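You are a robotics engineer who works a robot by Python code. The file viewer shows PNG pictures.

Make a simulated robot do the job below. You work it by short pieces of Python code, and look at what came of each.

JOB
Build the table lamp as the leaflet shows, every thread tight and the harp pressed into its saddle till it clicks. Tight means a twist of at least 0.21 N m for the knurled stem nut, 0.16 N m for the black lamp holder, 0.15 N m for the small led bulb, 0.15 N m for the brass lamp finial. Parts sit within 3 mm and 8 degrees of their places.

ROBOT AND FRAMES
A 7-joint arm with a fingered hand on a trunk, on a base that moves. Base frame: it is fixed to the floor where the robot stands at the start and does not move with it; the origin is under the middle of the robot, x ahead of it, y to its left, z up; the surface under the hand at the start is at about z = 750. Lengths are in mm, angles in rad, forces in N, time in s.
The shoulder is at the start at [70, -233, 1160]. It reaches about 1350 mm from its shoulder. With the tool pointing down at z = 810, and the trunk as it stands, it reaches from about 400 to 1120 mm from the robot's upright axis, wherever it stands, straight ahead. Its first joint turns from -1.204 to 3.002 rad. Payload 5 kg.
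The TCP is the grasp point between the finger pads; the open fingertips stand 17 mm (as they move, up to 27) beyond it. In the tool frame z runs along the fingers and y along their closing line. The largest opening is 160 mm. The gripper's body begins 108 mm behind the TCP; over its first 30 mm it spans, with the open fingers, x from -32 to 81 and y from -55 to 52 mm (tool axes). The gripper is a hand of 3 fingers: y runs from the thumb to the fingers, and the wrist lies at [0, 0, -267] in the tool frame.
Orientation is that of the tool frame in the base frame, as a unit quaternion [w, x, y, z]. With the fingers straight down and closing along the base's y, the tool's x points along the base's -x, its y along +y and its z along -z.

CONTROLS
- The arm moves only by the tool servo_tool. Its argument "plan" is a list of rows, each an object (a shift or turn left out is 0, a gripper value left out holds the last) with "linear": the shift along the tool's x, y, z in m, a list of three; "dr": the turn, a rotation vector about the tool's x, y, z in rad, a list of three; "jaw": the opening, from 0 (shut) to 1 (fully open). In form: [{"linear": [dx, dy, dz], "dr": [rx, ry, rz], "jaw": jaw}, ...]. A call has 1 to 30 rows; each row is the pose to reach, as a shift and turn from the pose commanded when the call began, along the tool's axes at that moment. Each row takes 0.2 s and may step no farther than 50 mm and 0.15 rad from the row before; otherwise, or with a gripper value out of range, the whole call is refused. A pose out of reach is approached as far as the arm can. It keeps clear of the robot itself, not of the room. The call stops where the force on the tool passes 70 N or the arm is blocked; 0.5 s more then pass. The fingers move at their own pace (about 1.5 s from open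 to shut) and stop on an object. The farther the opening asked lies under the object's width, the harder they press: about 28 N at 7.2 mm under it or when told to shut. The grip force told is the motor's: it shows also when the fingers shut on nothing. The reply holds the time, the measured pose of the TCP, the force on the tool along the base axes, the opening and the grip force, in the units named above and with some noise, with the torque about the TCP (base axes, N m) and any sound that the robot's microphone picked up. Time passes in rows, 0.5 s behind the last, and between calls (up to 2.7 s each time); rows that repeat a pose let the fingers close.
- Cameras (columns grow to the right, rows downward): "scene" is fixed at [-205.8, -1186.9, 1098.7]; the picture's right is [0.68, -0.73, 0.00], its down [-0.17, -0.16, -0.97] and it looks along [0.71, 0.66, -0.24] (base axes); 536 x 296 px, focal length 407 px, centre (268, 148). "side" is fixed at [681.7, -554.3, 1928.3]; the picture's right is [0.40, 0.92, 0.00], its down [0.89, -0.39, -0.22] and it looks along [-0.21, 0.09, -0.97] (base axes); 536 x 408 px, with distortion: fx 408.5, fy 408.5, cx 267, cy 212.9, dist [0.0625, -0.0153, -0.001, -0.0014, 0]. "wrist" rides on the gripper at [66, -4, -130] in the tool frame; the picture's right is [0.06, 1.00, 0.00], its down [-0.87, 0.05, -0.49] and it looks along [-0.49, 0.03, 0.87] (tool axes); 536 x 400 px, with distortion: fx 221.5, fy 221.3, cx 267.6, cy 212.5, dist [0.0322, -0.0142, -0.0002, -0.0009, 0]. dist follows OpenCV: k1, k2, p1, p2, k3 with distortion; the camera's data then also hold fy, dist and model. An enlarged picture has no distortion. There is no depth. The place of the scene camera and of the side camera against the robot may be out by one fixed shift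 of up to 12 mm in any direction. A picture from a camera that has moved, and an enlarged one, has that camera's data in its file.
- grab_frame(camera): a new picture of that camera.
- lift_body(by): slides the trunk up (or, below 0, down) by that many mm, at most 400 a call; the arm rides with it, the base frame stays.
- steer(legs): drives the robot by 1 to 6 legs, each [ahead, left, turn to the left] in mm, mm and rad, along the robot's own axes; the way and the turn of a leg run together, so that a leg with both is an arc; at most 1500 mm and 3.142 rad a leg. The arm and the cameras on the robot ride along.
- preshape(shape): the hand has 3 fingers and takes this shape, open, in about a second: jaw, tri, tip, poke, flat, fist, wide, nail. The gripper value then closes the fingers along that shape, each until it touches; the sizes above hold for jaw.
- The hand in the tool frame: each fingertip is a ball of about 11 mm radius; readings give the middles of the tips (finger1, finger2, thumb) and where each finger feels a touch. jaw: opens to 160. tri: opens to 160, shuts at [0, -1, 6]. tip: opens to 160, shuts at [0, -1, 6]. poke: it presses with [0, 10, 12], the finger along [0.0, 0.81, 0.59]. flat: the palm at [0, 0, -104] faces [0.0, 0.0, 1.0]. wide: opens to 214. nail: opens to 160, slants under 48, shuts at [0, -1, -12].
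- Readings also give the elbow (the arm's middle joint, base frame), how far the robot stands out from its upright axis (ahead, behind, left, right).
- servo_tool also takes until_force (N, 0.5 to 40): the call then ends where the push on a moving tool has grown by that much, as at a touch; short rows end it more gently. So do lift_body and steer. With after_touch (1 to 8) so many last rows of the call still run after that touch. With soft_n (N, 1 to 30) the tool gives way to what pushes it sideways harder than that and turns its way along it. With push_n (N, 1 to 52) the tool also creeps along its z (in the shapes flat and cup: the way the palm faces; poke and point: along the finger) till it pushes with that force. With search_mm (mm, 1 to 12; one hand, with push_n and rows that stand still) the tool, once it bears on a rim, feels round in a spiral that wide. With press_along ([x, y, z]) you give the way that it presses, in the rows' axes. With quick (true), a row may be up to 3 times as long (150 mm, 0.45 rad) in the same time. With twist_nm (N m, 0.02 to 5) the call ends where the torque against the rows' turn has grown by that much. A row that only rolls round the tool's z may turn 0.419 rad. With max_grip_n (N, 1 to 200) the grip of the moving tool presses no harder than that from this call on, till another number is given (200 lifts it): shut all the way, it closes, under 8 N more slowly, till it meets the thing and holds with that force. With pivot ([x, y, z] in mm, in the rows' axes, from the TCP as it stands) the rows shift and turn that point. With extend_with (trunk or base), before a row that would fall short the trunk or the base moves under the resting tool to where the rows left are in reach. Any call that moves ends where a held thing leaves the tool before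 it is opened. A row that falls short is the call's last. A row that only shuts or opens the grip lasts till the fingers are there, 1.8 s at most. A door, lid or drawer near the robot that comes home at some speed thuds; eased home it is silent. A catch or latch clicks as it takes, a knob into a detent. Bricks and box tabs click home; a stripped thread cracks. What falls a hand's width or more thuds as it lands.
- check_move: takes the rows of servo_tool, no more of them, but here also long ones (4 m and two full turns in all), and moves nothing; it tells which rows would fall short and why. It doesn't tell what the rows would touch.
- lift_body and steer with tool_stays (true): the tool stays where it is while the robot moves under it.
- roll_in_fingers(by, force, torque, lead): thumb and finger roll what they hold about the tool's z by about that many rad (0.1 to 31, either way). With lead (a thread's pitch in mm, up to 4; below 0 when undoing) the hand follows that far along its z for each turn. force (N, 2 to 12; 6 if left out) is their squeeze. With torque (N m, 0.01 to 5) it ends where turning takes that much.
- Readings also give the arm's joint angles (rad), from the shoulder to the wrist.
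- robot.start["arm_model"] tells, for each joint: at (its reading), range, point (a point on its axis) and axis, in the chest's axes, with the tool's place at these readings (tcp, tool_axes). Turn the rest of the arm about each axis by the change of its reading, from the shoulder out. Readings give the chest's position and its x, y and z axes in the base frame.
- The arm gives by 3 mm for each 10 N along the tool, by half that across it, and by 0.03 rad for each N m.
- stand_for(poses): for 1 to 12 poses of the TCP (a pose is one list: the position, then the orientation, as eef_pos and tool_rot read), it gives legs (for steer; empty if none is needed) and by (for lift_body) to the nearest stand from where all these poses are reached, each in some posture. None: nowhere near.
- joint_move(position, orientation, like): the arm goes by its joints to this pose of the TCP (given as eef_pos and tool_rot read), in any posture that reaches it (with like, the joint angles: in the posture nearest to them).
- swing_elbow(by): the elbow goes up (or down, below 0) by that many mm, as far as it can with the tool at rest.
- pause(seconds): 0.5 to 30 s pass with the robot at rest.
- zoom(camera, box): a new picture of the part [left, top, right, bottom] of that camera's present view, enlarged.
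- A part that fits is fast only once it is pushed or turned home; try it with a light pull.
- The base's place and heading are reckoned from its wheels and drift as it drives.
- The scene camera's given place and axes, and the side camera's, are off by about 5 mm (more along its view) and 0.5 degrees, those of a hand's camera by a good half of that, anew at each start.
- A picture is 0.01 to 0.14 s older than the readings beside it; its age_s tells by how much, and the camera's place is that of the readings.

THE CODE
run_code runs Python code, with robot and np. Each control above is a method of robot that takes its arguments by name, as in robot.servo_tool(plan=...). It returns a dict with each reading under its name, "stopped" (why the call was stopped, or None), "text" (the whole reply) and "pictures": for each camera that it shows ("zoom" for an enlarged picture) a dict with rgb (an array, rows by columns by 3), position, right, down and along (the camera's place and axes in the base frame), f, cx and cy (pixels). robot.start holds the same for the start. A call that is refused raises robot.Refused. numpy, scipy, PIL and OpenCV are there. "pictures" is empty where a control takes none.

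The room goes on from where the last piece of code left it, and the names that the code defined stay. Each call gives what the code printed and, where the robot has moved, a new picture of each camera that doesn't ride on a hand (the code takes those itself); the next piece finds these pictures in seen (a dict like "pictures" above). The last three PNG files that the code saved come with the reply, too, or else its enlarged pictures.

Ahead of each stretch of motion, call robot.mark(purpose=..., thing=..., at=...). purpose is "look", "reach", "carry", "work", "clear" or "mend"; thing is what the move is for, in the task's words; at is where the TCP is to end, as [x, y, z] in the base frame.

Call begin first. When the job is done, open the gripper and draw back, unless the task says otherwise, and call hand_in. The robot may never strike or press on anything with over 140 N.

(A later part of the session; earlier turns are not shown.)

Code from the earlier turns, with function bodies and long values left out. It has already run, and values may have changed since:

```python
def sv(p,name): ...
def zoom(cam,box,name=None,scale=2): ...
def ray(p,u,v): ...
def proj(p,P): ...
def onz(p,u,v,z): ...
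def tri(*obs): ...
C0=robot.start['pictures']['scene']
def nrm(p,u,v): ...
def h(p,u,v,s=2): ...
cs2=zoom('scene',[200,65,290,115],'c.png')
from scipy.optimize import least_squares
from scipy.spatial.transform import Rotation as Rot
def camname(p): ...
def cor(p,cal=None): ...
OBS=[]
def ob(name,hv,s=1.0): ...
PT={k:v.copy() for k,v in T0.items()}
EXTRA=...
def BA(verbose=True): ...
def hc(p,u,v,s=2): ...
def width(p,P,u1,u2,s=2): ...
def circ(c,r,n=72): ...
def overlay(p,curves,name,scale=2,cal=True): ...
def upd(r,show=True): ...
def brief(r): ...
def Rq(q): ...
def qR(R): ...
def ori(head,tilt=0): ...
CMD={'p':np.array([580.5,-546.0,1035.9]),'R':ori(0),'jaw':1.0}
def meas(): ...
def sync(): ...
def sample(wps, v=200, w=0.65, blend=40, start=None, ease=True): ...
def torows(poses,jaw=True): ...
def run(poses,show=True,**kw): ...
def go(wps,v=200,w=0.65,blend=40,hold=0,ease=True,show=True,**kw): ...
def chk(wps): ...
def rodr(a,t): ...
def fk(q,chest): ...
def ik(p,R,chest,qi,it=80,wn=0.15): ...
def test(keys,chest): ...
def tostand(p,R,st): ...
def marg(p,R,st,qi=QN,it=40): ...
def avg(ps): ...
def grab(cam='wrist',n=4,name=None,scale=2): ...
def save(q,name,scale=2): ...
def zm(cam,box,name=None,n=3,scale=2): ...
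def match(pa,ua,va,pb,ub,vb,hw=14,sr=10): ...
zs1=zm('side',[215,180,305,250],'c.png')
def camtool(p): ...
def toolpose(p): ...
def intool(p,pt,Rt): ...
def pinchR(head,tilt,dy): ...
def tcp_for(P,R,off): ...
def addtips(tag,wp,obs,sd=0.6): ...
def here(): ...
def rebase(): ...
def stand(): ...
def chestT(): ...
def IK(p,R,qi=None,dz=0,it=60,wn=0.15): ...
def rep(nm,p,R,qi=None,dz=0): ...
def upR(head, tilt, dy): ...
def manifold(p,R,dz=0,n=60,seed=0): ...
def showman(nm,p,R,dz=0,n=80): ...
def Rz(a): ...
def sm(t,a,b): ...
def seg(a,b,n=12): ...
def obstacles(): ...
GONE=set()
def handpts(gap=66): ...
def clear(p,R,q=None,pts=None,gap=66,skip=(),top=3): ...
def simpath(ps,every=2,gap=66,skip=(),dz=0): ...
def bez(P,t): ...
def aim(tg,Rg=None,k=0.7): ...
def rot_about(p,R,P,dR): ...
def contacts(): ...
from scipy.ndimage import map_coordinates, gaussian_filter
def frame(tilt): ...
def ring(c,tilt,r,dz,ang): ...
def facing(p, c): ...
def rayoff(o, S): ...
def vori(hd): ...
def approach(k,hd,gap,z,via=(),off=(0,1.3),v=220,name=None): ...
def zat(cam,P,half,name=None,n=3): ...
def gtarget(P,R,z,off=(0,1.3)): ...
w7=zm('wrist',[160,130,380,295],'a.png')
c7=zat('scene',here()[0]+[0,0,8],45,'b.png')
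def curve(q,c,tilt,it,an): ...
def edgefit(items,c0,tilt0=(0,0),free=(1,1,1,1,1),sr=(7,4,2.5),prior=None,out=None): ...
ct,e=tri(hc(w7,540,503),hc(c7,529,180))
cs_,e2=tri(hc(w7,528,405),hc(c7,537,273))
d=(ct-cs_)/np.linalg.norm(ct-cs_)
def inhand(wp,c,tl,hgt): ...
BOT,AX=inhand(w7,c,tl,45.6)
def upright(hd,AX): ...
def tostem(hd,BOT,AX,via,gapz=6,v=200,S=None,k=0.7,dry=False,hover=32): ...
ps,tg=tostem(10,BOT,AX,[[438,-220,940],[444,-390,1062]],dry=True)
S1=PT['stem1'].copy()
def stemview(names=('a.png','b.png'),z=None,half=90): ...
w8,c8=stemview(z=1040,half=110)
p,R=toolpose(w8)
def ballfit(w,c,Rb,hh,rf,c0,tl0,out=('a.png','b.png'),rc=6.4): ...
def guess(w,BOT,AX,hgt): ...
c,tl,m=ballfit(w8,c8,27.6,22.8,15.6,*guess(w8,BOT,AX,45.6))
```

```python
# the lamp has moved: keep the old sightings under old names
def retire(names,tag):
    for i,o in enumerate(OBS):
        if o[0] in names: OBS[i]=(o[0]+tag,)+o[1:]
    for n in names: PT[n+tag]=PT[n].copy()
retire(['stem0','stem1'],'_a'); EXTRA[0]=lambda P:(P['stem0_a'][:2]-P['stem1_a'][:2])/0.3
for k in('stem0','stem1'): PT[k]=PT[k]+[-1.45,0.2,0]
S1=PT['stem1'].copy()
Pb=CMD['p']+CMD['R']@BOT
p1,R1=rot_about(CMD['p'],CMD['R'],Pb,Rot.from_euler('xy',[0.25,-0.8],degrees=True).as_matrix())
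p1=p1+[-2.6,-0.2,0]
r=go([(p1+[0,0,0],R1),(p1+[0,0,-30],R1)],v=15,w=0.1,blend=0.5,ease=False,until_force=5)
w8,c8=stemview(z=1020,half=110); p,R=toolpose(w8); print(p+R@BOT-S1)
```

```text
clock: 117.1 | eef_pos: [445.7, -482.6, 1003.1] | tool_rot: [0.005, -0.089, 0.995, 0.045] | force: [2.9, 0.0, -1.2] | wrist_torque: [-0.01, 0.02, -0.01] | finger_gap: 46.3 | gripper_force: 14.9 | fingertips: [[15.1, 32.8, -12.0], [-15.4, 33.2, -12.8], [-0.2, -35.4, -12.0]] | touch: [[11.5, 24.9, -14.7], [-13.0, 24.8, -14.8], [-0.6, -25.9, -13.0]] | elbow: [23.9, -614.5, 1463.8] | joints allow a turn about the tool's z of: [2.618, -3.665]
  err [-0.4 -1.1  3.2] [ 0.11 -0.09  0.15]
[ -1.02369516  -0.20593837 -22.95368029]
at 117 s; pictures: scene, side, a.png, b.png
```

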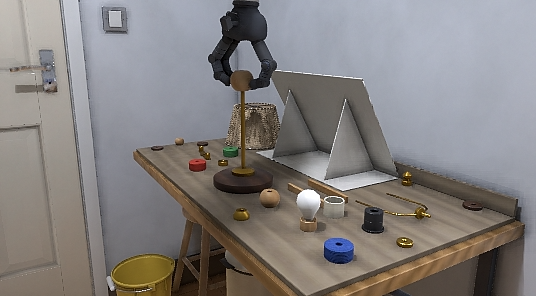

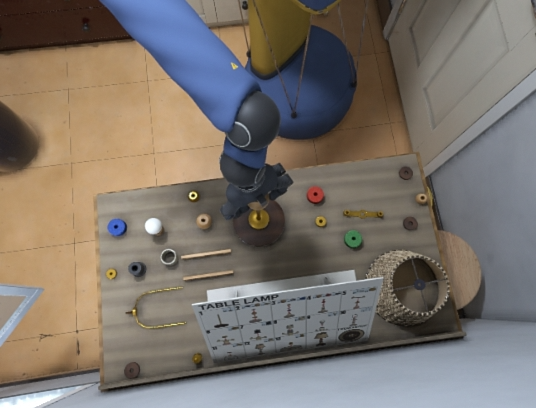

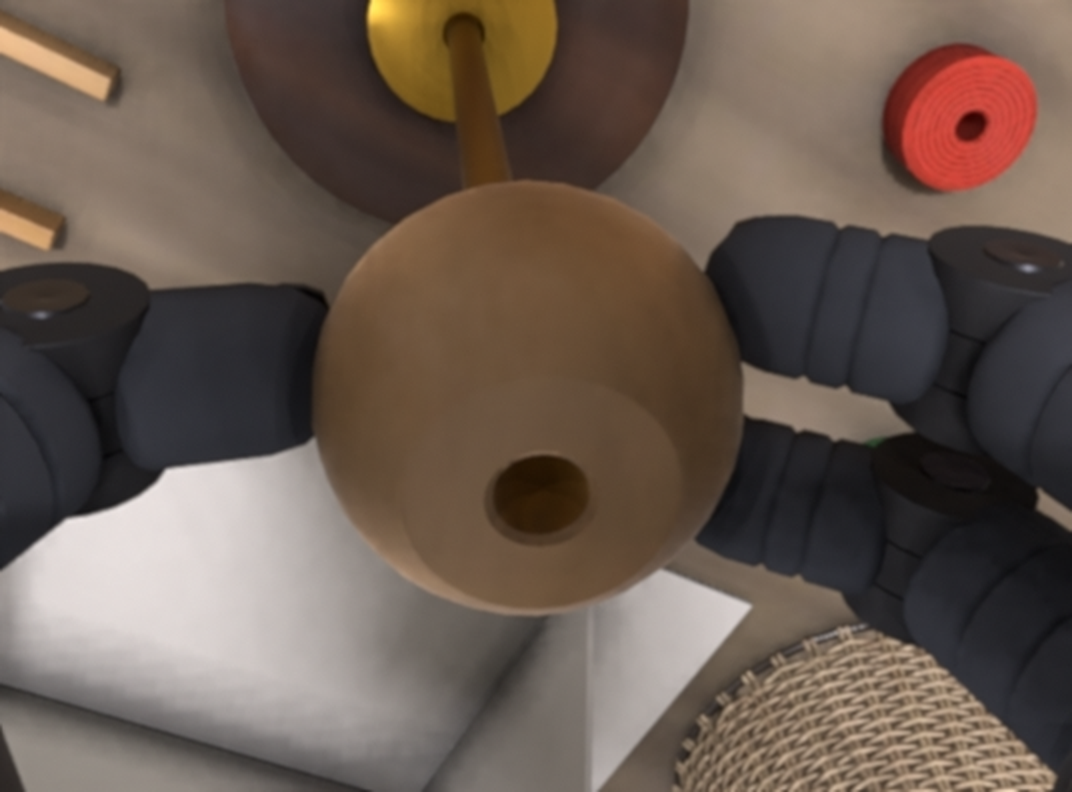

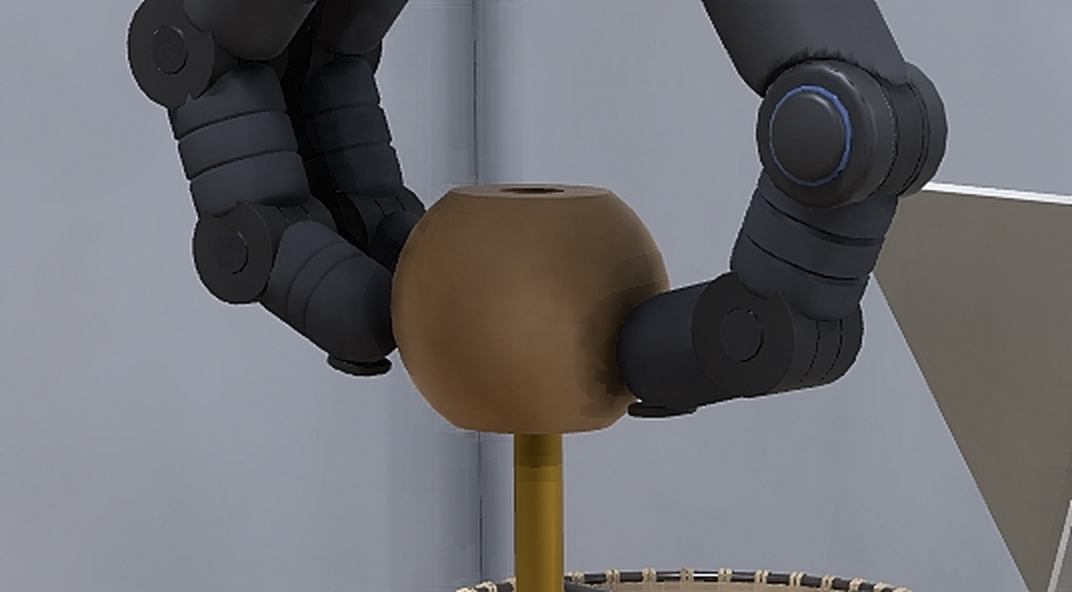

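```python
p=CMD['p']+[1.2,-0.4,0]; dz=here()[0][2]-921.5
robot.mark(purpose='carry',thing='large wooden ball',at=[446,-483,921])
ps=[(p+[0,0,-3],CMD['R'],CMD['jaw'])]; ps+=sample([(p+[0,0,-dz],)],v=50,start=ps[-1]); ps+=[ps[-1]]
r=run(ps,soft_n=1.5)
c8=zm('scene',[195,70,295,170],'b.png'); print(here())
```

```text
clock: 119.8 | eef_pos: [442.5, -485.7, 921.7] | tool_rot: [0.007, -0.088, 0.995, 0.045] | force: [6.0, -4.3, 3.6] | wrist_torque: [0.02, 0.01, -0.01] | finger_gap: 2.8 | gripper_force: 14.8 | fingertips: [[15.5, 4.5, -14.8], [-14.9, 10.0, -13.5], [0.3, -13.0, -16.0]] | touch: [-, [-9.1, 4.0, -9.6], [-3.8, -3.7, -8.5]] | elbow: [40.9, -633.4, 1424.5] | joints allow a turn about the tool's z of: [2.443, -3.665]
(array([ 442.22750653, -485.3295435 ,  922.53611438]), array([[-0.98404694, -0.17783376,  0.00517381],
       [-0.17666951,  0.98020462,  0.08936887],
       [-0.02096419,  0.08702911, -0.99598516]]))
at 120 s; pictures: scene, side, b.png
```

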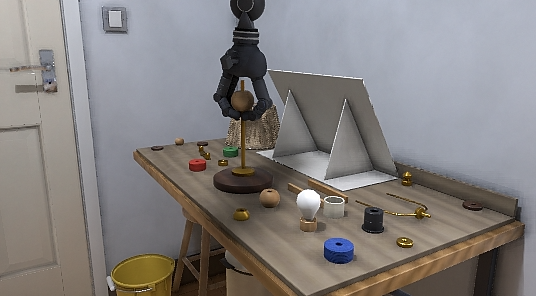

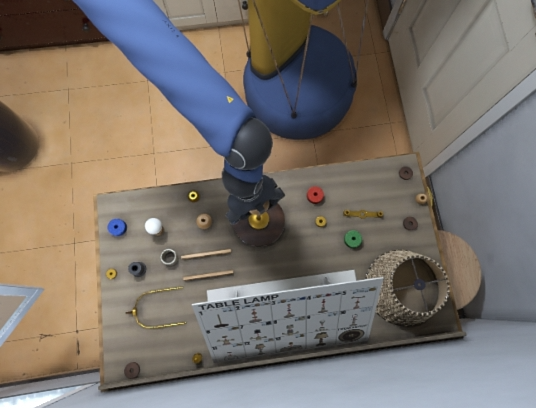

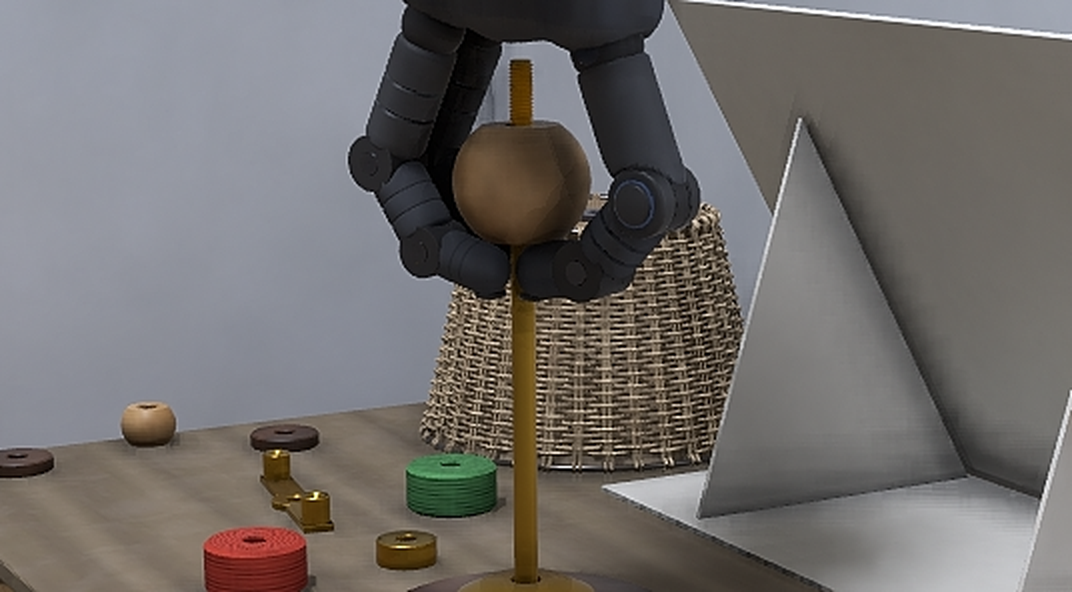

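```python
p=CMD['p'].copy();R=CMD['R']; CMD['jaw']=0.0
robot.mark(purpose='clear',thing='large wooden ball',at=[445,-484,1045])
r=run([(p+[1.5,-0.5,0],R,30/160),(p+[2,0,0],R,55/160),(p+[2,0,0],R,72/160),(p+[2,0,0],R,72/160)],show='full')
GONE.add('ballL')
c8=zm('scene',[195,120,295,195],'b.png')
```

```text
clock: 122.2
eef_pos: [440.4, -484.5, 920.6]
tool_rot: [0.006, -0.088, 0.995, 0.045]
force: [0.3, -0.7, -0.1]
mean force: [-0.42, -0.48, -0.37]
wrist_torque: [0.01, 0.01, 0.02]
finger_gap: 71.9
gripper_force: 0.0
shape: nail
fingertips: [[14.2, 45.8, 5.6], [-15.0, 45.9, 5.7], [0.2, -48.5, 5.1]]
joint angles: [0.367, 2.112, -0.642, 1.983, -1.098, 0.436, 0.494]
elbow: [43.3, -637.0, 1422.3]
joints allow a turn about the tool's z of: [2.443, -3.665]
trunk travel left (down, up): [-550.0, 390.0]
robot x, y, heading: [-260.5, 23.1, 0.428]
stands out: [474.0, 280.0, 280.0, 848.0]
chest position: [-258.0, 17.4, 1159.7]
chest axes: [[0.91, 0.4147, -0.0014], [-0.4147, 0.9099, 0.0064], [0.0039, -0.0052, 1.0]]
heard: thud
at 122 s; pictures: scene, side, b.png
```

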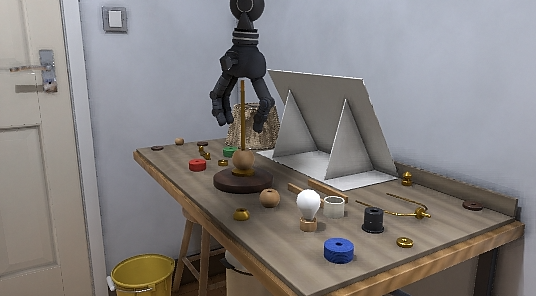

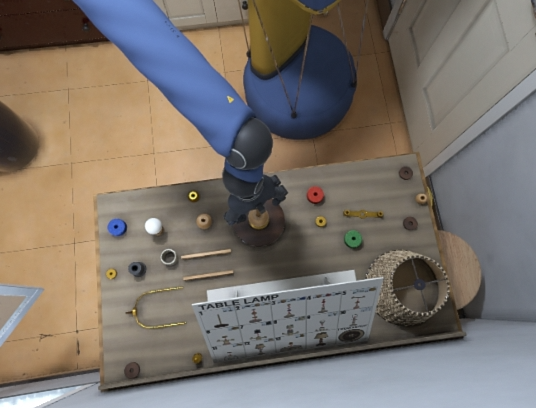

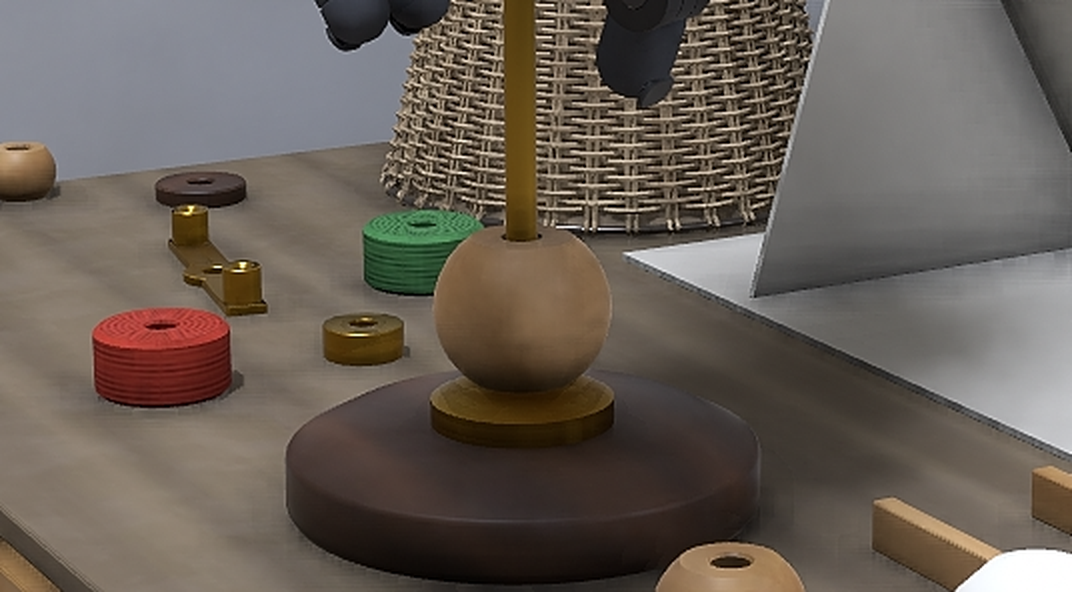

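```python
rebase(); p=CMD['p'].copy()
ps,tg,R=approach('sp2',0,44,800,via=[([444,-484,1000],vori(5),72),([446,-470,1060],None,72),([465,-250,1010],vori(0),55)],off=(0,1.6))
ps=sample([([444,-484,1046],vori(5),72)],v=200)[:-1]
ps+=sample([([446,-440,1062],None,72),([465,-230,1000],vori(0),55),(tg+[0,0,35],R,44),(tg,R,44)],v=230,blend=60,start=ps[-1]); ps+=[ps[-1]]*2
simpath(ps,3); print(len(ps),robot.check_move(plan=torows(ps,False))['text'].split('\n')[0])
robot.mark(purpose='reach',thing='dark spacer',at=[float(tg[0]),float(tg[1]),767])
r=run(ps)
w1_=zat('wrist',PT['sp2'],110,'a.png'); c1_=zat('scene',PT['stem1']-[0,0,15],45,'b.png'); z1_=zat('side',PT['stem1'],45,'c.png')
```

```text
0 [ 442. -484.  938.] e0 m0.38 j5 [ 0.3  2.1 -0.6  2.  -1.1  0.5  0.5] [  44. -629. 1436.] [(20, 'stem'), (150, 'ballM'), (154, 'table')]
3 [ 444. -484. 1032.] e0 m0.29 j2 [ 0.3  2.3 -0.5  1.9 -1.1  0.6  0.6] [  29. -585. 1507.] [(30, 'stem'), (181, 'leaflet'), (220, 'strut0.2')]
6 [ 451. -384. 1046.] e0 m0.29 j2 [ 0.1  2.3 -0.3  2.  -1.1  0.6  0.8] [  61. -563. 1519.] [(40, 'stem'), (204, 'leaflet'), (244, 'red')]
9 [ 462. -259. 1007.] e0 m0.31 j2 [-0.1  2.3 -0.   2.1 -1.1  0.5  1.1] [ 142. -529. 1509.] [(148, 'stem'), (202, 'red'), (218, 'nut')]
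12 [ 473. -151.  936.] e0 m0.30 j2 [-0.4  2.3  0.3  2.1 -1.   0.4  1.4] [ 238. -472. 1483.] [(155, 'table'), (160, 'red'), (169, 'ballS')]
15 [482. -50. 853.] e0 m0.22 j2 [-0.7  2.3  0.5  2.1 -0.9  0.3  1.5] [ 330. -390. 1438.] [(72, 'table'), (75, 'ballS'), (165, 'shade')]
18 [484. -27. 800.] e0 m0.21 j2 [-0.9  2.4  0.6  2.1 -0.9  0.2  1.5] [ 363. -369. 1398.] [(19, 'table'), (53, 'ballS'), (154, 'shade')]
19 [484. -27. 800.] e0 m0.21 j2 [-0.9  2.4  0.6  2.1 -0.9  0.2  1.5] [ 363. -370. 1396.] [(19, 'table'), (53, 'ballS'), (154, 'shade')]
20 every row is in reach
clock: 126.6 | eef_pos: [481.6, -26.6, 799.1] | tool_rot: [-0.002, 0.0, 1.0, 0.007] | force: [-1.3, 0.3, -0.5] | mean force: [0.3, 0.31, -0.23] | wrist_torque: [-0.02, -0.03, -0.03] | finger_gap: 42.5 | gripper_force: 0.0 | fingertips: [[14.6, 33.7, -11.8], [-15.0, 31.6, -12.2], [0.4, -34.0, -14.5]] | elbow: [358.7, -342.8, 1434.9] | joints allow a turn about the tool's z of: [1.396, -4.538]
at 127 s; pictures: scene, side, a.png, b.png, c.png
```

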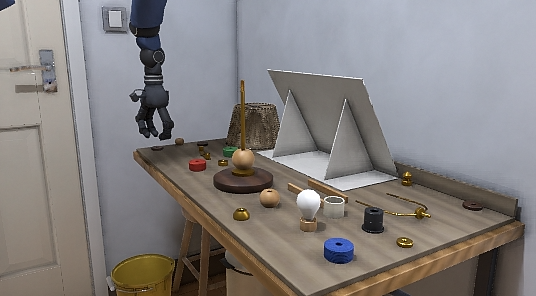

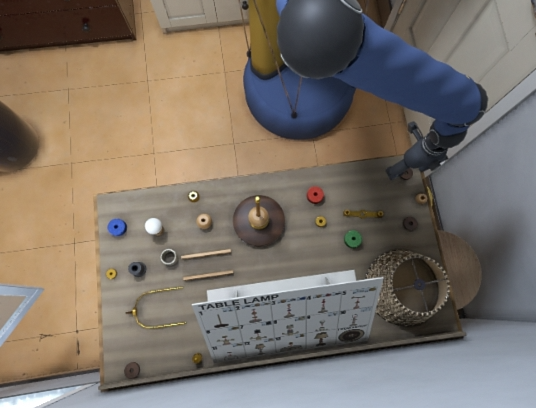

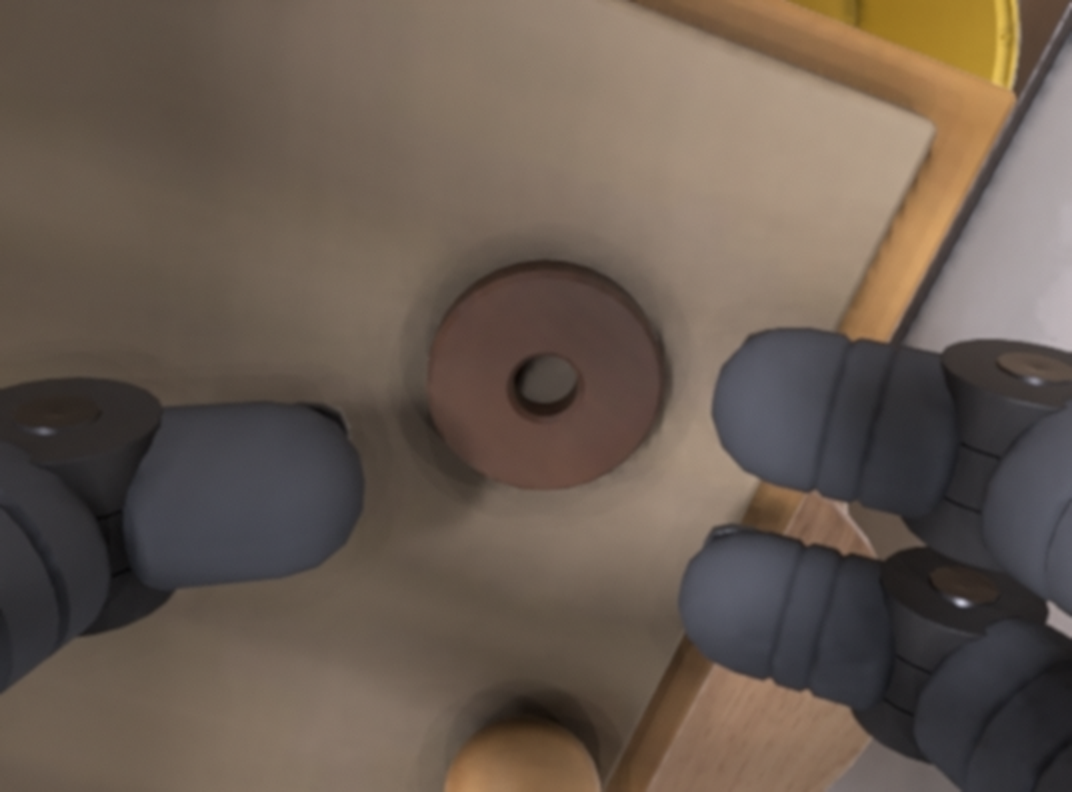

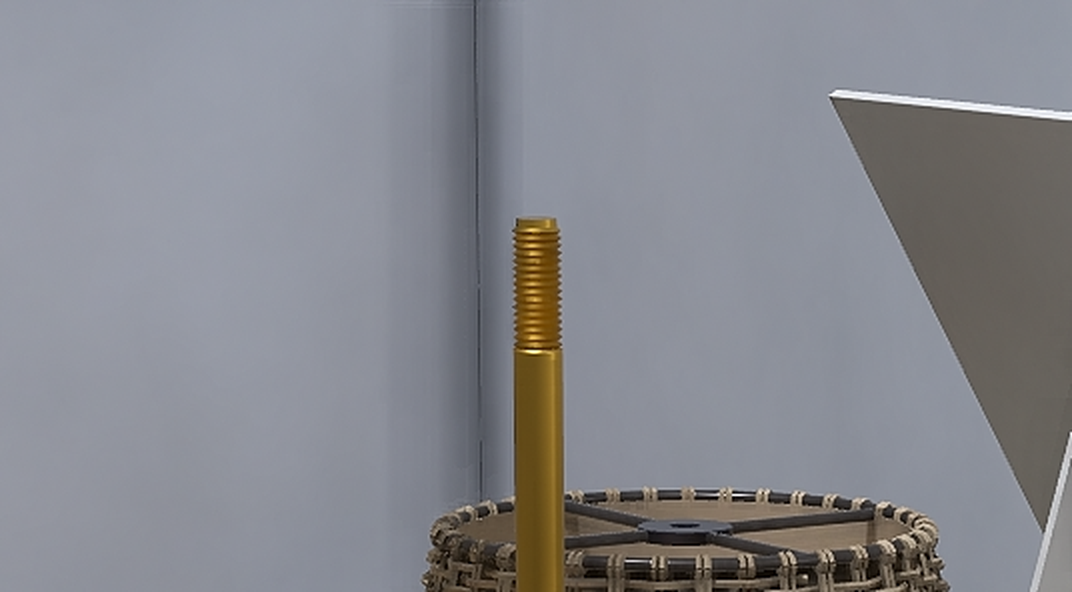

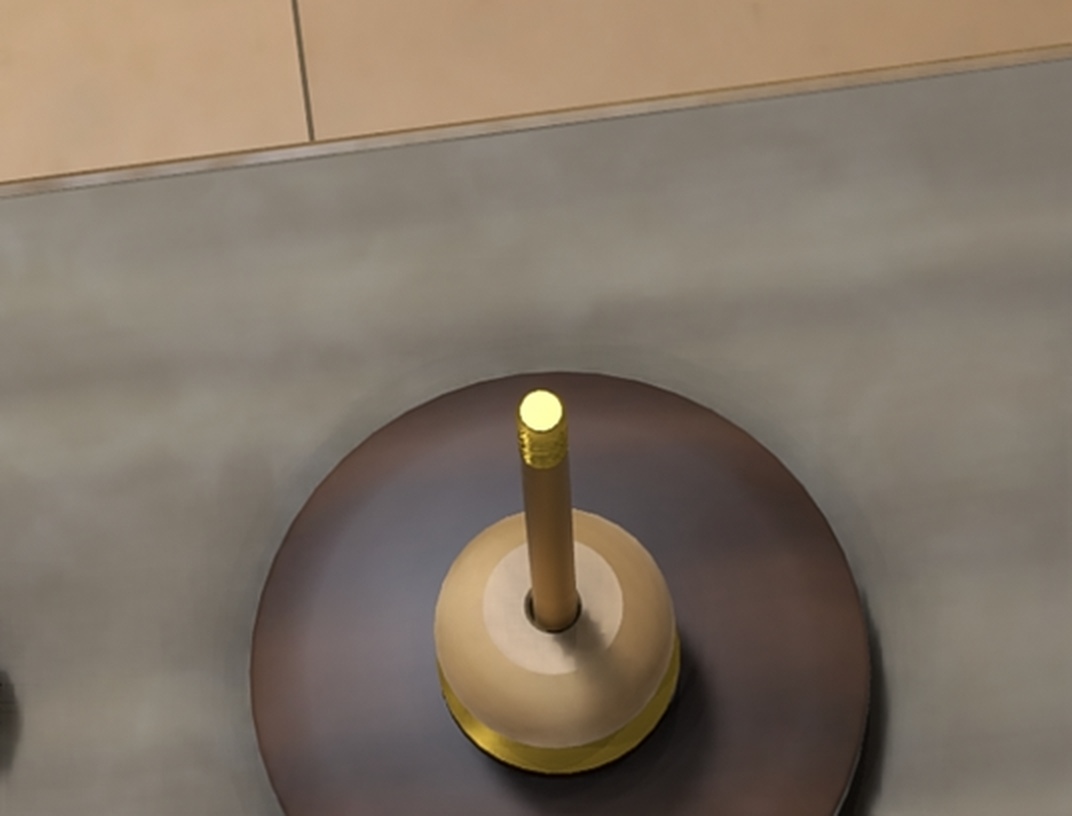

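```python
def disc_centre(p,P):
    uv=proj(cor(p),P)[0]; im=p['rgb'].astype(float); m=(im[...,0]>235)&(im[...,1]>235)
    yy,xx=np.mgrid[:m.shape[0],:m.shape[1]]; m&=(xx-uv[0])**2+(yy-uv[1])**2<30**2
    return xx[m].mean(),yy[m].mean(),m.sum()
def stem_col(p,P):
    uv=proj(cor(p),P)[0]; im=p['rgb'].astype(float); v=int(round(uv[1])); u=int(round(uv[0]))
    s=im[v-4:v+5,u-30:u+31].mean(0); y=(s[:,0]-s[:,2])/(s[:,0]+s[:,2]+1); w=np.clip((y-np.median(np.r_[y[:6],y[-6:]]))/0.35,0,1)
    return u-30+(w*np.arange(61)).sum()/w.sum(),v
Sa=PT['stem1_a'].copy()
def stem_obs(zs,cs_):
    u,v,n=disc_centre(zs,PT['stem1']); A=onz(cor(zs),u,v,Sa[2]); b=rayoff((cor(cs_),*stem_col(cs_,PT['stem1']-[0,0,35])),Sa)
    return A,b,n
A0,b0,_=stem_obs(zs1,cs2)
def restem(zs=None,cs_=None):
    zs=zs or zat('side',PT['stem1'],45); cs_=cs_ or zat('scene',PT['stem1']-[0,0,15],45)
    A,b,n=stem_obs(zs,cs_); d=A-A0; lat=np.array([0.732,-0.681,0]); e=(b-b0)@lat
    print('stem moved: side',d.round(2),'n',n,'scene lateral',round(e,2),'vs',round(d@lat,2))
    if n>200:
        d=d+lat*(e-d@lat)*0.5; PT['stem1']=Sa+d; PT['stem0']=PT['stem0_a']+d
    return PT['stem1'].copy()
S1=restem(z1_,c1_); print(S1)
c,tl,m=edgefit([(w1_,6.4,0,(-180,180)),(w1_,19.6,0,(60,300)),(w1_,20,-8,(-45,45))],PT['sp2'],free=(1,1,0,0,0),out=['a.png']); print(c,PT['sp2'],m)
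tg=gtarget(c,vori(0),764,(0,1.6)); pc,Rc=aim(tg,vori(0)@Rot.from_euler('x',-0.7,degrees=True).as_matrix(),0.8)
r=go([(pc+[0,0,9],Rc)],v=60); 
r=go([(pc+[0,0,-4],Rc)],v=15,ease=False,until_force=2.5); contacts()
p,R=here(); print(R.T@(c-p))
```

```text
stem moved: side [-0.55  0.97  0.  ] n 290 scene lateral -1.07 vs -1.06
[ 446.06649055 -483.3881832  1018.78473885]
[483.14225029 -24.24968377 770.29418728] [484.31221614 -25.79828168 770.29418728] 0.8858263267446892
clock: 127.8 | eef_pos: [486.0, -25.9, 775.0] | tool_rot: [0.002, 0.0, 1.0, 0.013] | force: [0.5, 0.5, 0.6] | wrist_torque: [0.0, -0.02, 0.03] | finger_gap: 42.5 | gripper_force: 0.1 | fingertips: [[14.6, 33.7, -11.8], [-15.0, 31.6, -12.2], [0.4, -34.0, -14.5]] | elbow: [365.5, -343.4, 1415.5] | joints allow a turn about the tool's z of: [1.396, -4.538]
  err [1.2 0.6 0.9] [-0.09 -0.01 -0.04]
clock: 129.1 | eef_pos: [486.2, -26.5, 761.8] | tool_rot: [0.002, 0.0, 1.0, 0.013] | force: [-0.8, -0.2, -0.1] | wrist_torque: [0.01, -0.02, 0.04] | finger_gap: 42.5 | gripper_force: 0.2 | fingertips: [[14.6, 33.7, -11.8], [-15.0, 31.6, -12.2], [0.4, -34.0, -14.5]] | elbow: [370.8, -338.3, 1407.8] | joints allow a turn about the tool's z of: [1.396, -4.538]
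  err [1.4 0.  0.7] [-0.09 -0.01 -0.04]
[486.  -26.6 762.8] [array([471.4,   6.8, 775.4]), array([501. ,   4.7, 775.8]), array([485.6, -61. , 776.4])]
[]
[ 2.86762731  2.55434416 -7.46938861]
at 129 s; pictures: scene, side, a.png
```

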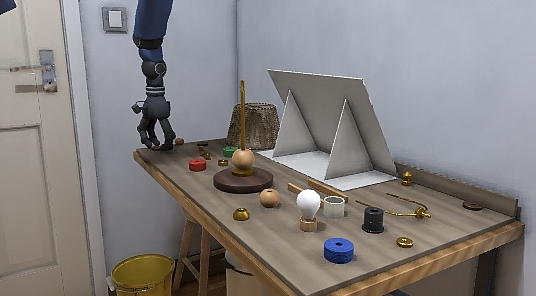

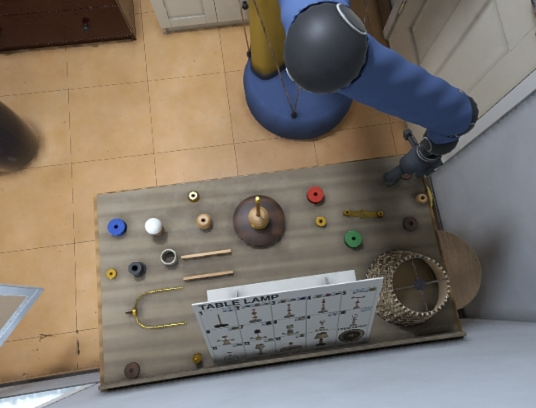

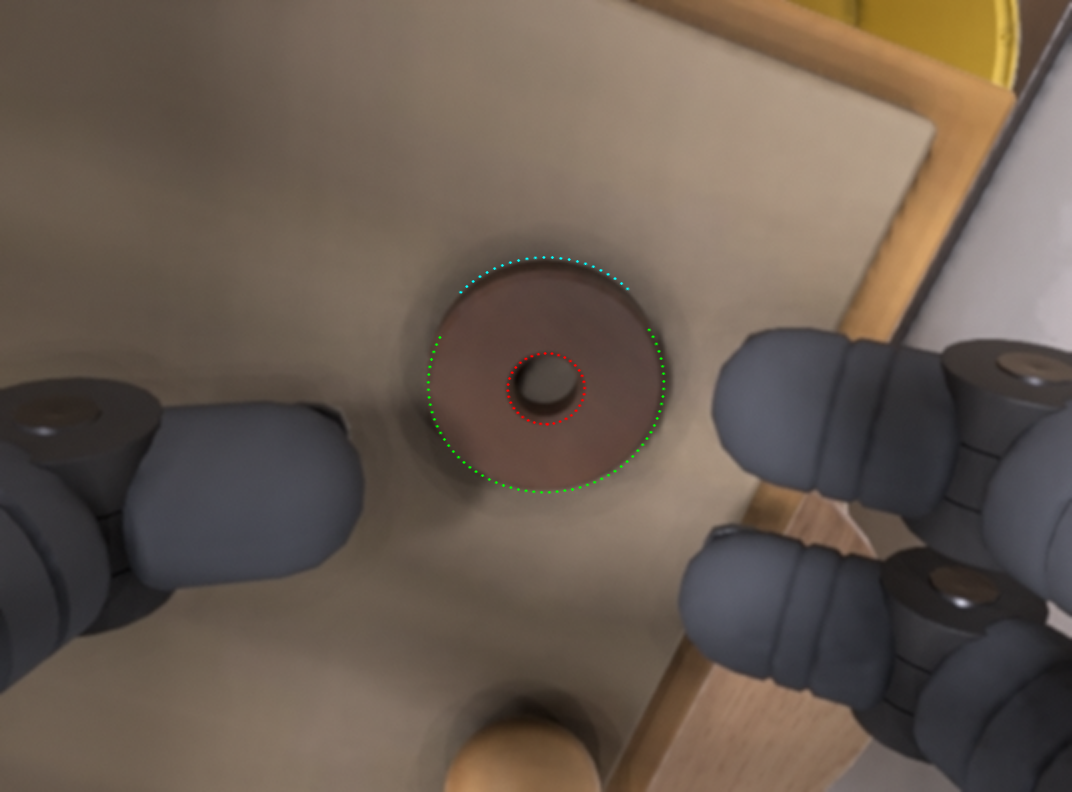

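```python
w2_=zm('wrist',[190,150,350,270]); c2_=zat('scene',PT['sp2'],30,'b.png')
c,tl,m=edgefit([(w2_,6.2,0,(-180,180)),(w2_,19.3,0,(140,220)),(w2_,19.3,0,(-50,50)),(w2_,20,-7.3,(-45,45))],c,free=(1,1,1,0,0),sr=(12,6,3),out=['a.png']); p,R=toolpose(w2_); print(c,m,R.T@(c-p))
```

```text
[483.05864942 -24.71605509 769.59462386] 0.6919917705795391 [ 2.84975082  2.13200112 -6.13007844]
at 129 s; pictures: b.png, a.png
```

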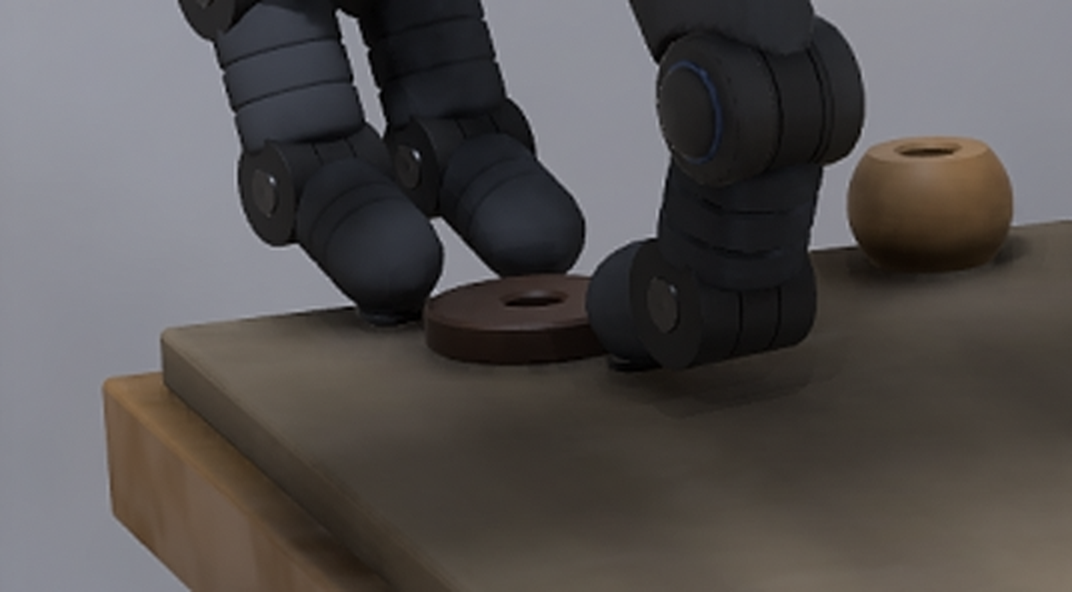

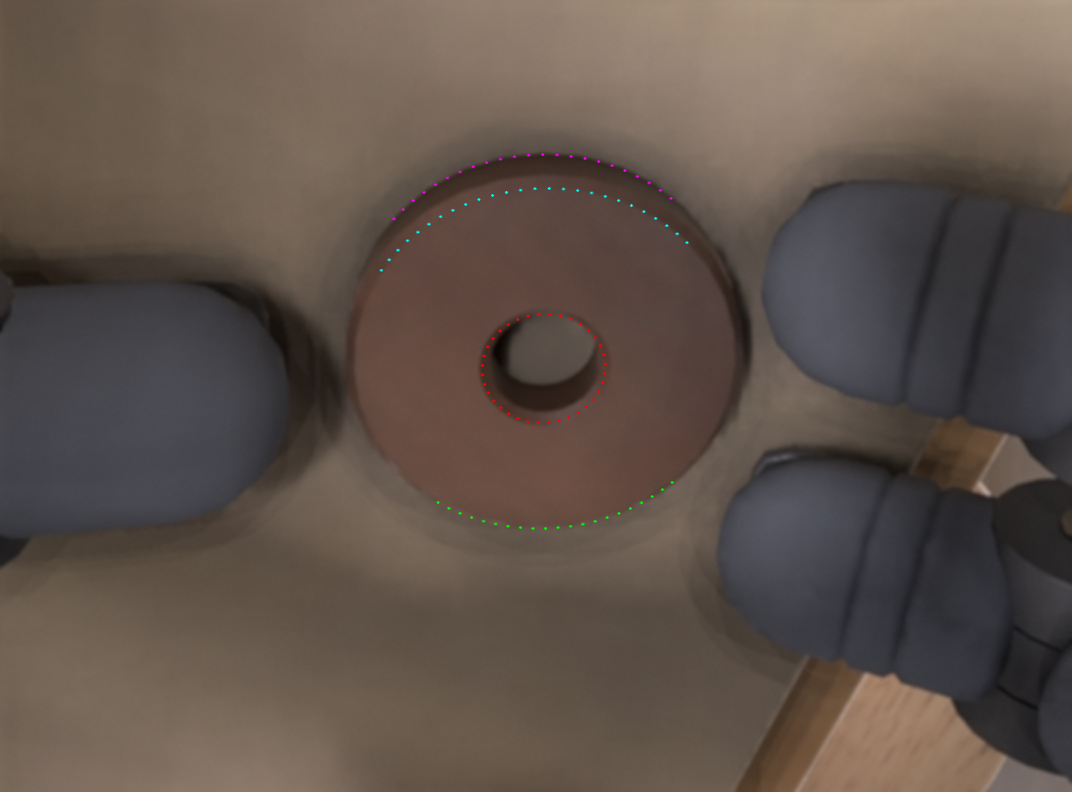

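```python
p=CMD['p']+[-3.0,0.5,1.8];R=CMD['R']
r=run([(p,R,40/160),(p,R,36/160)]+[(p,R,0.0)]*3,max_grip_n=12); contacts()
```

```text
clock: 131.3 | eef_pos: [481.3, -26.6, 764.4] | tool_rot: [0.002, 0.0, 1.0, 0.013] | force: [-0.5, -0.1, 2.7] | mean force: [0.07, -0.01, 0.62] | wrist_torque: [0.01, 0.03, 0.01] | finger_gap: 29.1 | gripper_force: 9.1 | fingertips: [[15.2, 24.9, -11.6], [-15.2, 24.9, -12.4], [0.2, -26.6, -13.0]] | touch: [[9.0, 18.2, -1.8], [-9.0, 19.5, -1.6], [-1.8, -18.4, -2.7]] | elbow: [368.4, -338.7, 1412.6] | joints allow a turn about the tool's z of: [1.396, -4.538]
[482.2 -26.1 765.1] [array([466.9,  -1.5, 777.2]), array([497.3,  -1.6, 778.1]), array([481.9, -53. , 777.4])]
[array([ 6.2, -6.5, -9.9]), array([ -6.1,  -5.1, -11. ]), array([  2.1,   8.4, -10.1])]
at 131 s; pictures: scene, side
```

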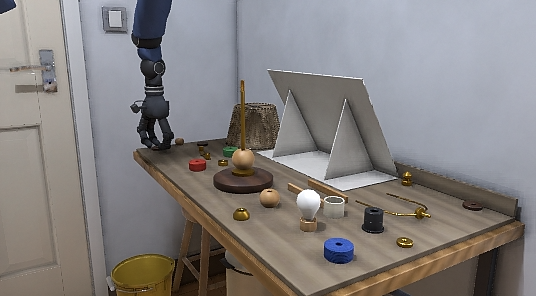

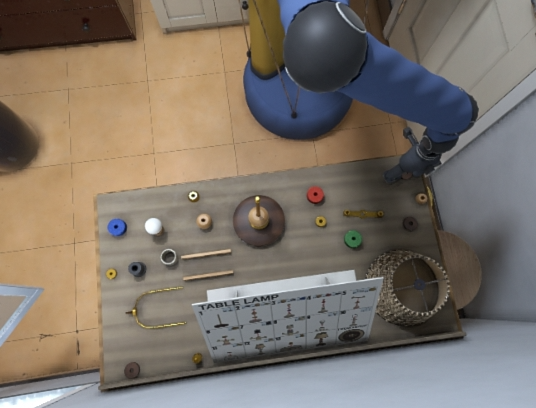

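```python
robot.mark(purpose='carry',thing='dark spacer',at=[446,-484,1028])
p=CMD['p'].copy();R=CMD['R']
r=run([(p+[0,0,dz],R,0.0) for dz in(1.5,5,14,28,42,50)]); contacts()
def spfit(w,c_,c0,tl0=(0,0),out=('a.png','b.png'),free=(1,1,1,1,1)):
    it=[(w,6.4,0,(-180,180)),(w,19.3,0,(150,210)),(w,20,-0.8,(-45,45)),(w,20,-7.2,(-45,45))]
    if c_ is not None: it+=[(c_,20,-7.4,(-60,20)),(c_,20,(-1.5,-6.5),-1,'C')]
    return edgefit(it,c0,tl0,free=free,sr=(10,5,2.5),out=out,prior=lambda z:z[3:]/0.05)
w7=zm('wrist',[190,150,350,270]); p,R=toolpose(w7); c7=zat('scene',p,35)
c,tl,m=spfit(w7,c7,p+R@[0,1.6,-4.5]); BOT,AX=inhand(w7,c,tl,8); print(np.degrees(tl),m,BOT,AX)
```

```text
clock: 132.9 | eef_pos: [483.4, -24.7, 814.5] | tool_rot: [0.003, 0.001, 1.0, 0.014] | force: [-0.7, -0.2, 0.0] | wrist_torque: [0.0, 0.02, -0.01] | finger_gap: 27.3 | gripper_force: 12.4 | fingertips: [[15.8, 24.2, -10.4], [-14.1, 24.9, -11.2], [0.2, -26.6, -13.0]] | touch: [[9.1, 18.0, -1.0], [-9.2, 18.9, -1.9], [-2.3, -18.7, -2.1]] | elbow: [347.5, -353.0, 1440.1] | joints allow a turn about the tool's z of: [1.396, -4.538]
[482.7 -24.8 814.7] [array([466.8,  -0.9, 825.6]), array([496.7,  -0.2, 826.6]), array([482.4, -51.7, 826.9])]
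[array([ 6.8, -5.9, -9.5]), array([-4.8, -5.7, -9.5]), array([  2.6,   8.2, -10.7])]
[-1.25665438 -2.05383562] 0.6187247311189155 [-0.66057926 -0.30628025  4.30823317] [ 0.02988     0.04891763 -0.99835577]
at 133 s; pictures: scene, side, a.png, b.png
```

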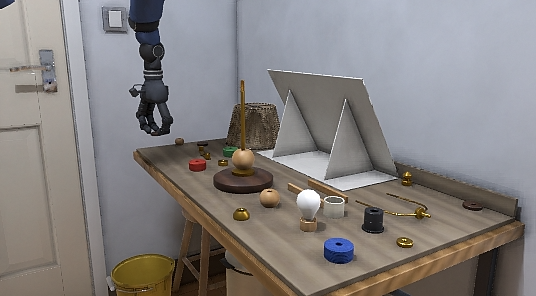

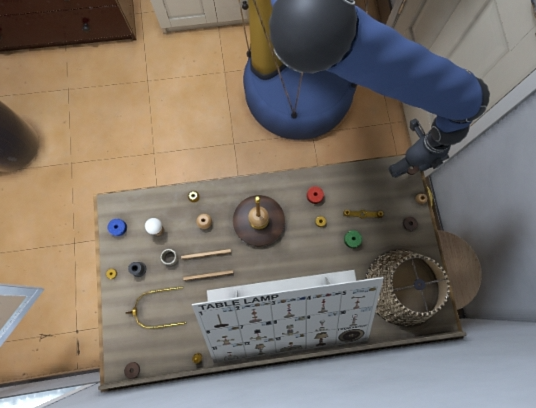

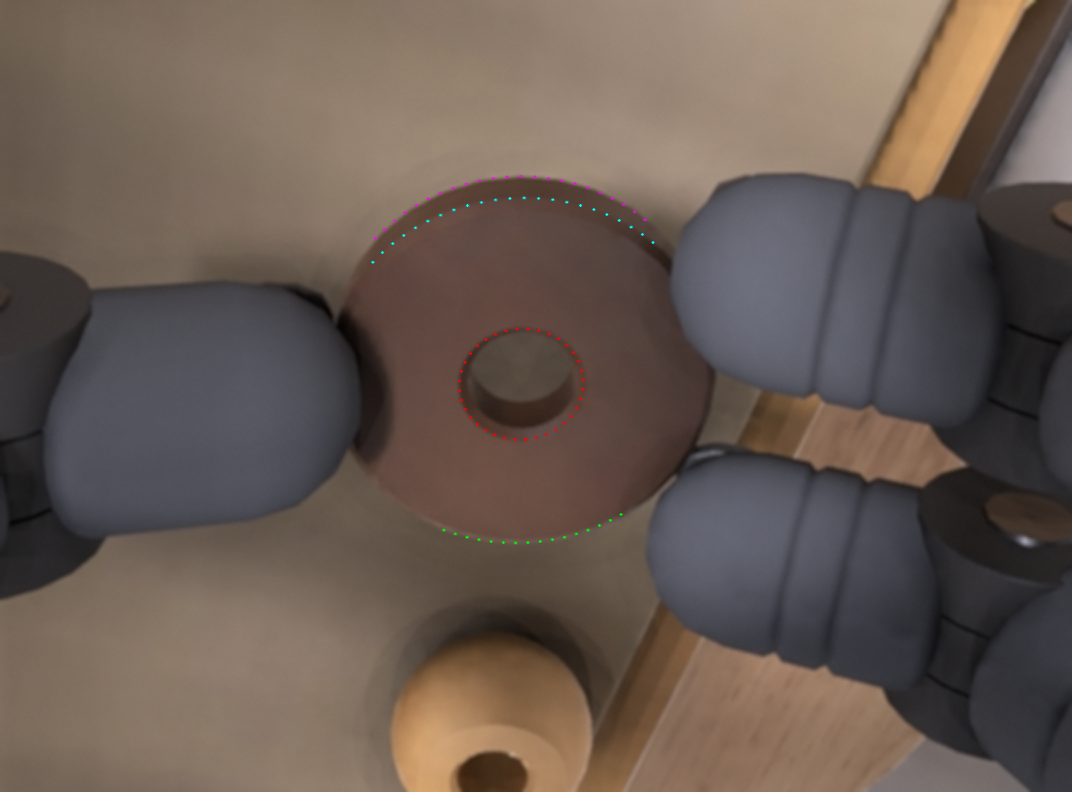

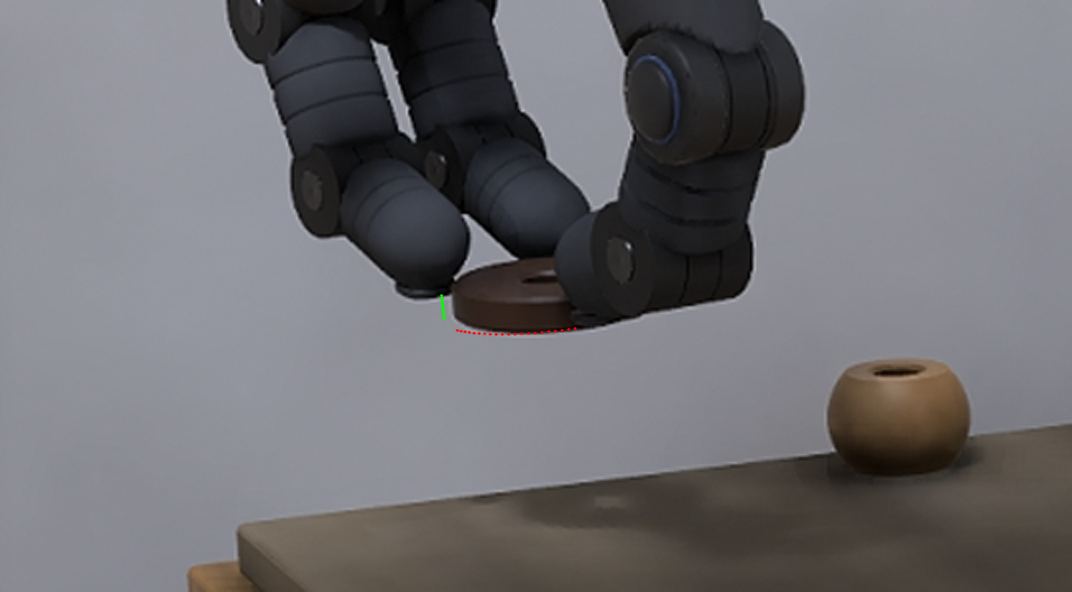

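```python
AX=R.T@np.array([0,0,1.]); BOT=np.array([-0.6,-0.1,4.0])
ps,tg=tostem(-20,BOT,AX,[[475,-150,960],[455,-390,1058]],v=230,k=0.5,gapz=5,hover=28)
r=run(ps); S1=PT['stem1'].copy()
w8,c8=stemview(z=1022,half=80); p,R=toolpose(w8); print(p+R@BOT-S1,R@AX)
def spfit(w,c_,c0,tl0=(0,0),out=('a.png','b.png'),free=(1,1,1,1,1)):
    it=[(w,6.4,0,(-180,180)),(w,19.3,0,(150,210)),(w,20,-0.8,(-45,45)),(w,20,-7.2,(-45,45))]
    if c_ is not None: it+=[(c_,19.6,-7.8,(-70,70)),(c_,20,(-4.5,-7),-1,'C'),(c_,20,(-4.5,-7),1,'C')]
    return edgefit(it,c0,tl0,free=free,sr=(10,5,2.5),out=out,prior=lambda z:z[3:]/0.02)
c,tl,m=spfit(w8,c8,*guess(w8,BOT,AX,8)); print(c-8*frame(tl)[:,2]-S1,np.degrees(tl),m,inhand(w8,c,tl,8))
```

```text
clock: 136.6 | eef_pos: [444.7, -481.7, 1029.3] | tool_rot: [0.005, 0.172, 0.985, 0.013] | force: [0.8, 1.0, 0.8] | wrist_torque: [0.0, -0.02, -0.03] | finger_gap: 27.2 | gripper_force: 12.4 | fingertips: [[15.8, 24.2, -10.4], [-14.1, 24.9, -11.2], [0.2, -26.6, -13.0]] | touch: [[9.7, 17.1, -1.0], [-8.1, 19.2, -0.4], [-3.3, -18.2, -1.5]] | elbow: [19.9, -604.7, 1480.4] | joints allow a turn about the tool's z of: [1.92, -4.189]
[0.23329238 0.69427469 5.80927481] [ 0.00093096 -0.00058425  0.9999994 ]
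[0.52984792 0.56750467 5.4984479 ] [-0.18343601 -1.30062669] 0.43243093300246865 (array([-0.92045383, -0.12715777,  4.31177072]), array([ 0.01755796,  0.02255235, -0.99959147]))
at 137 s; pictures: scene, side, a.png, b.png
```

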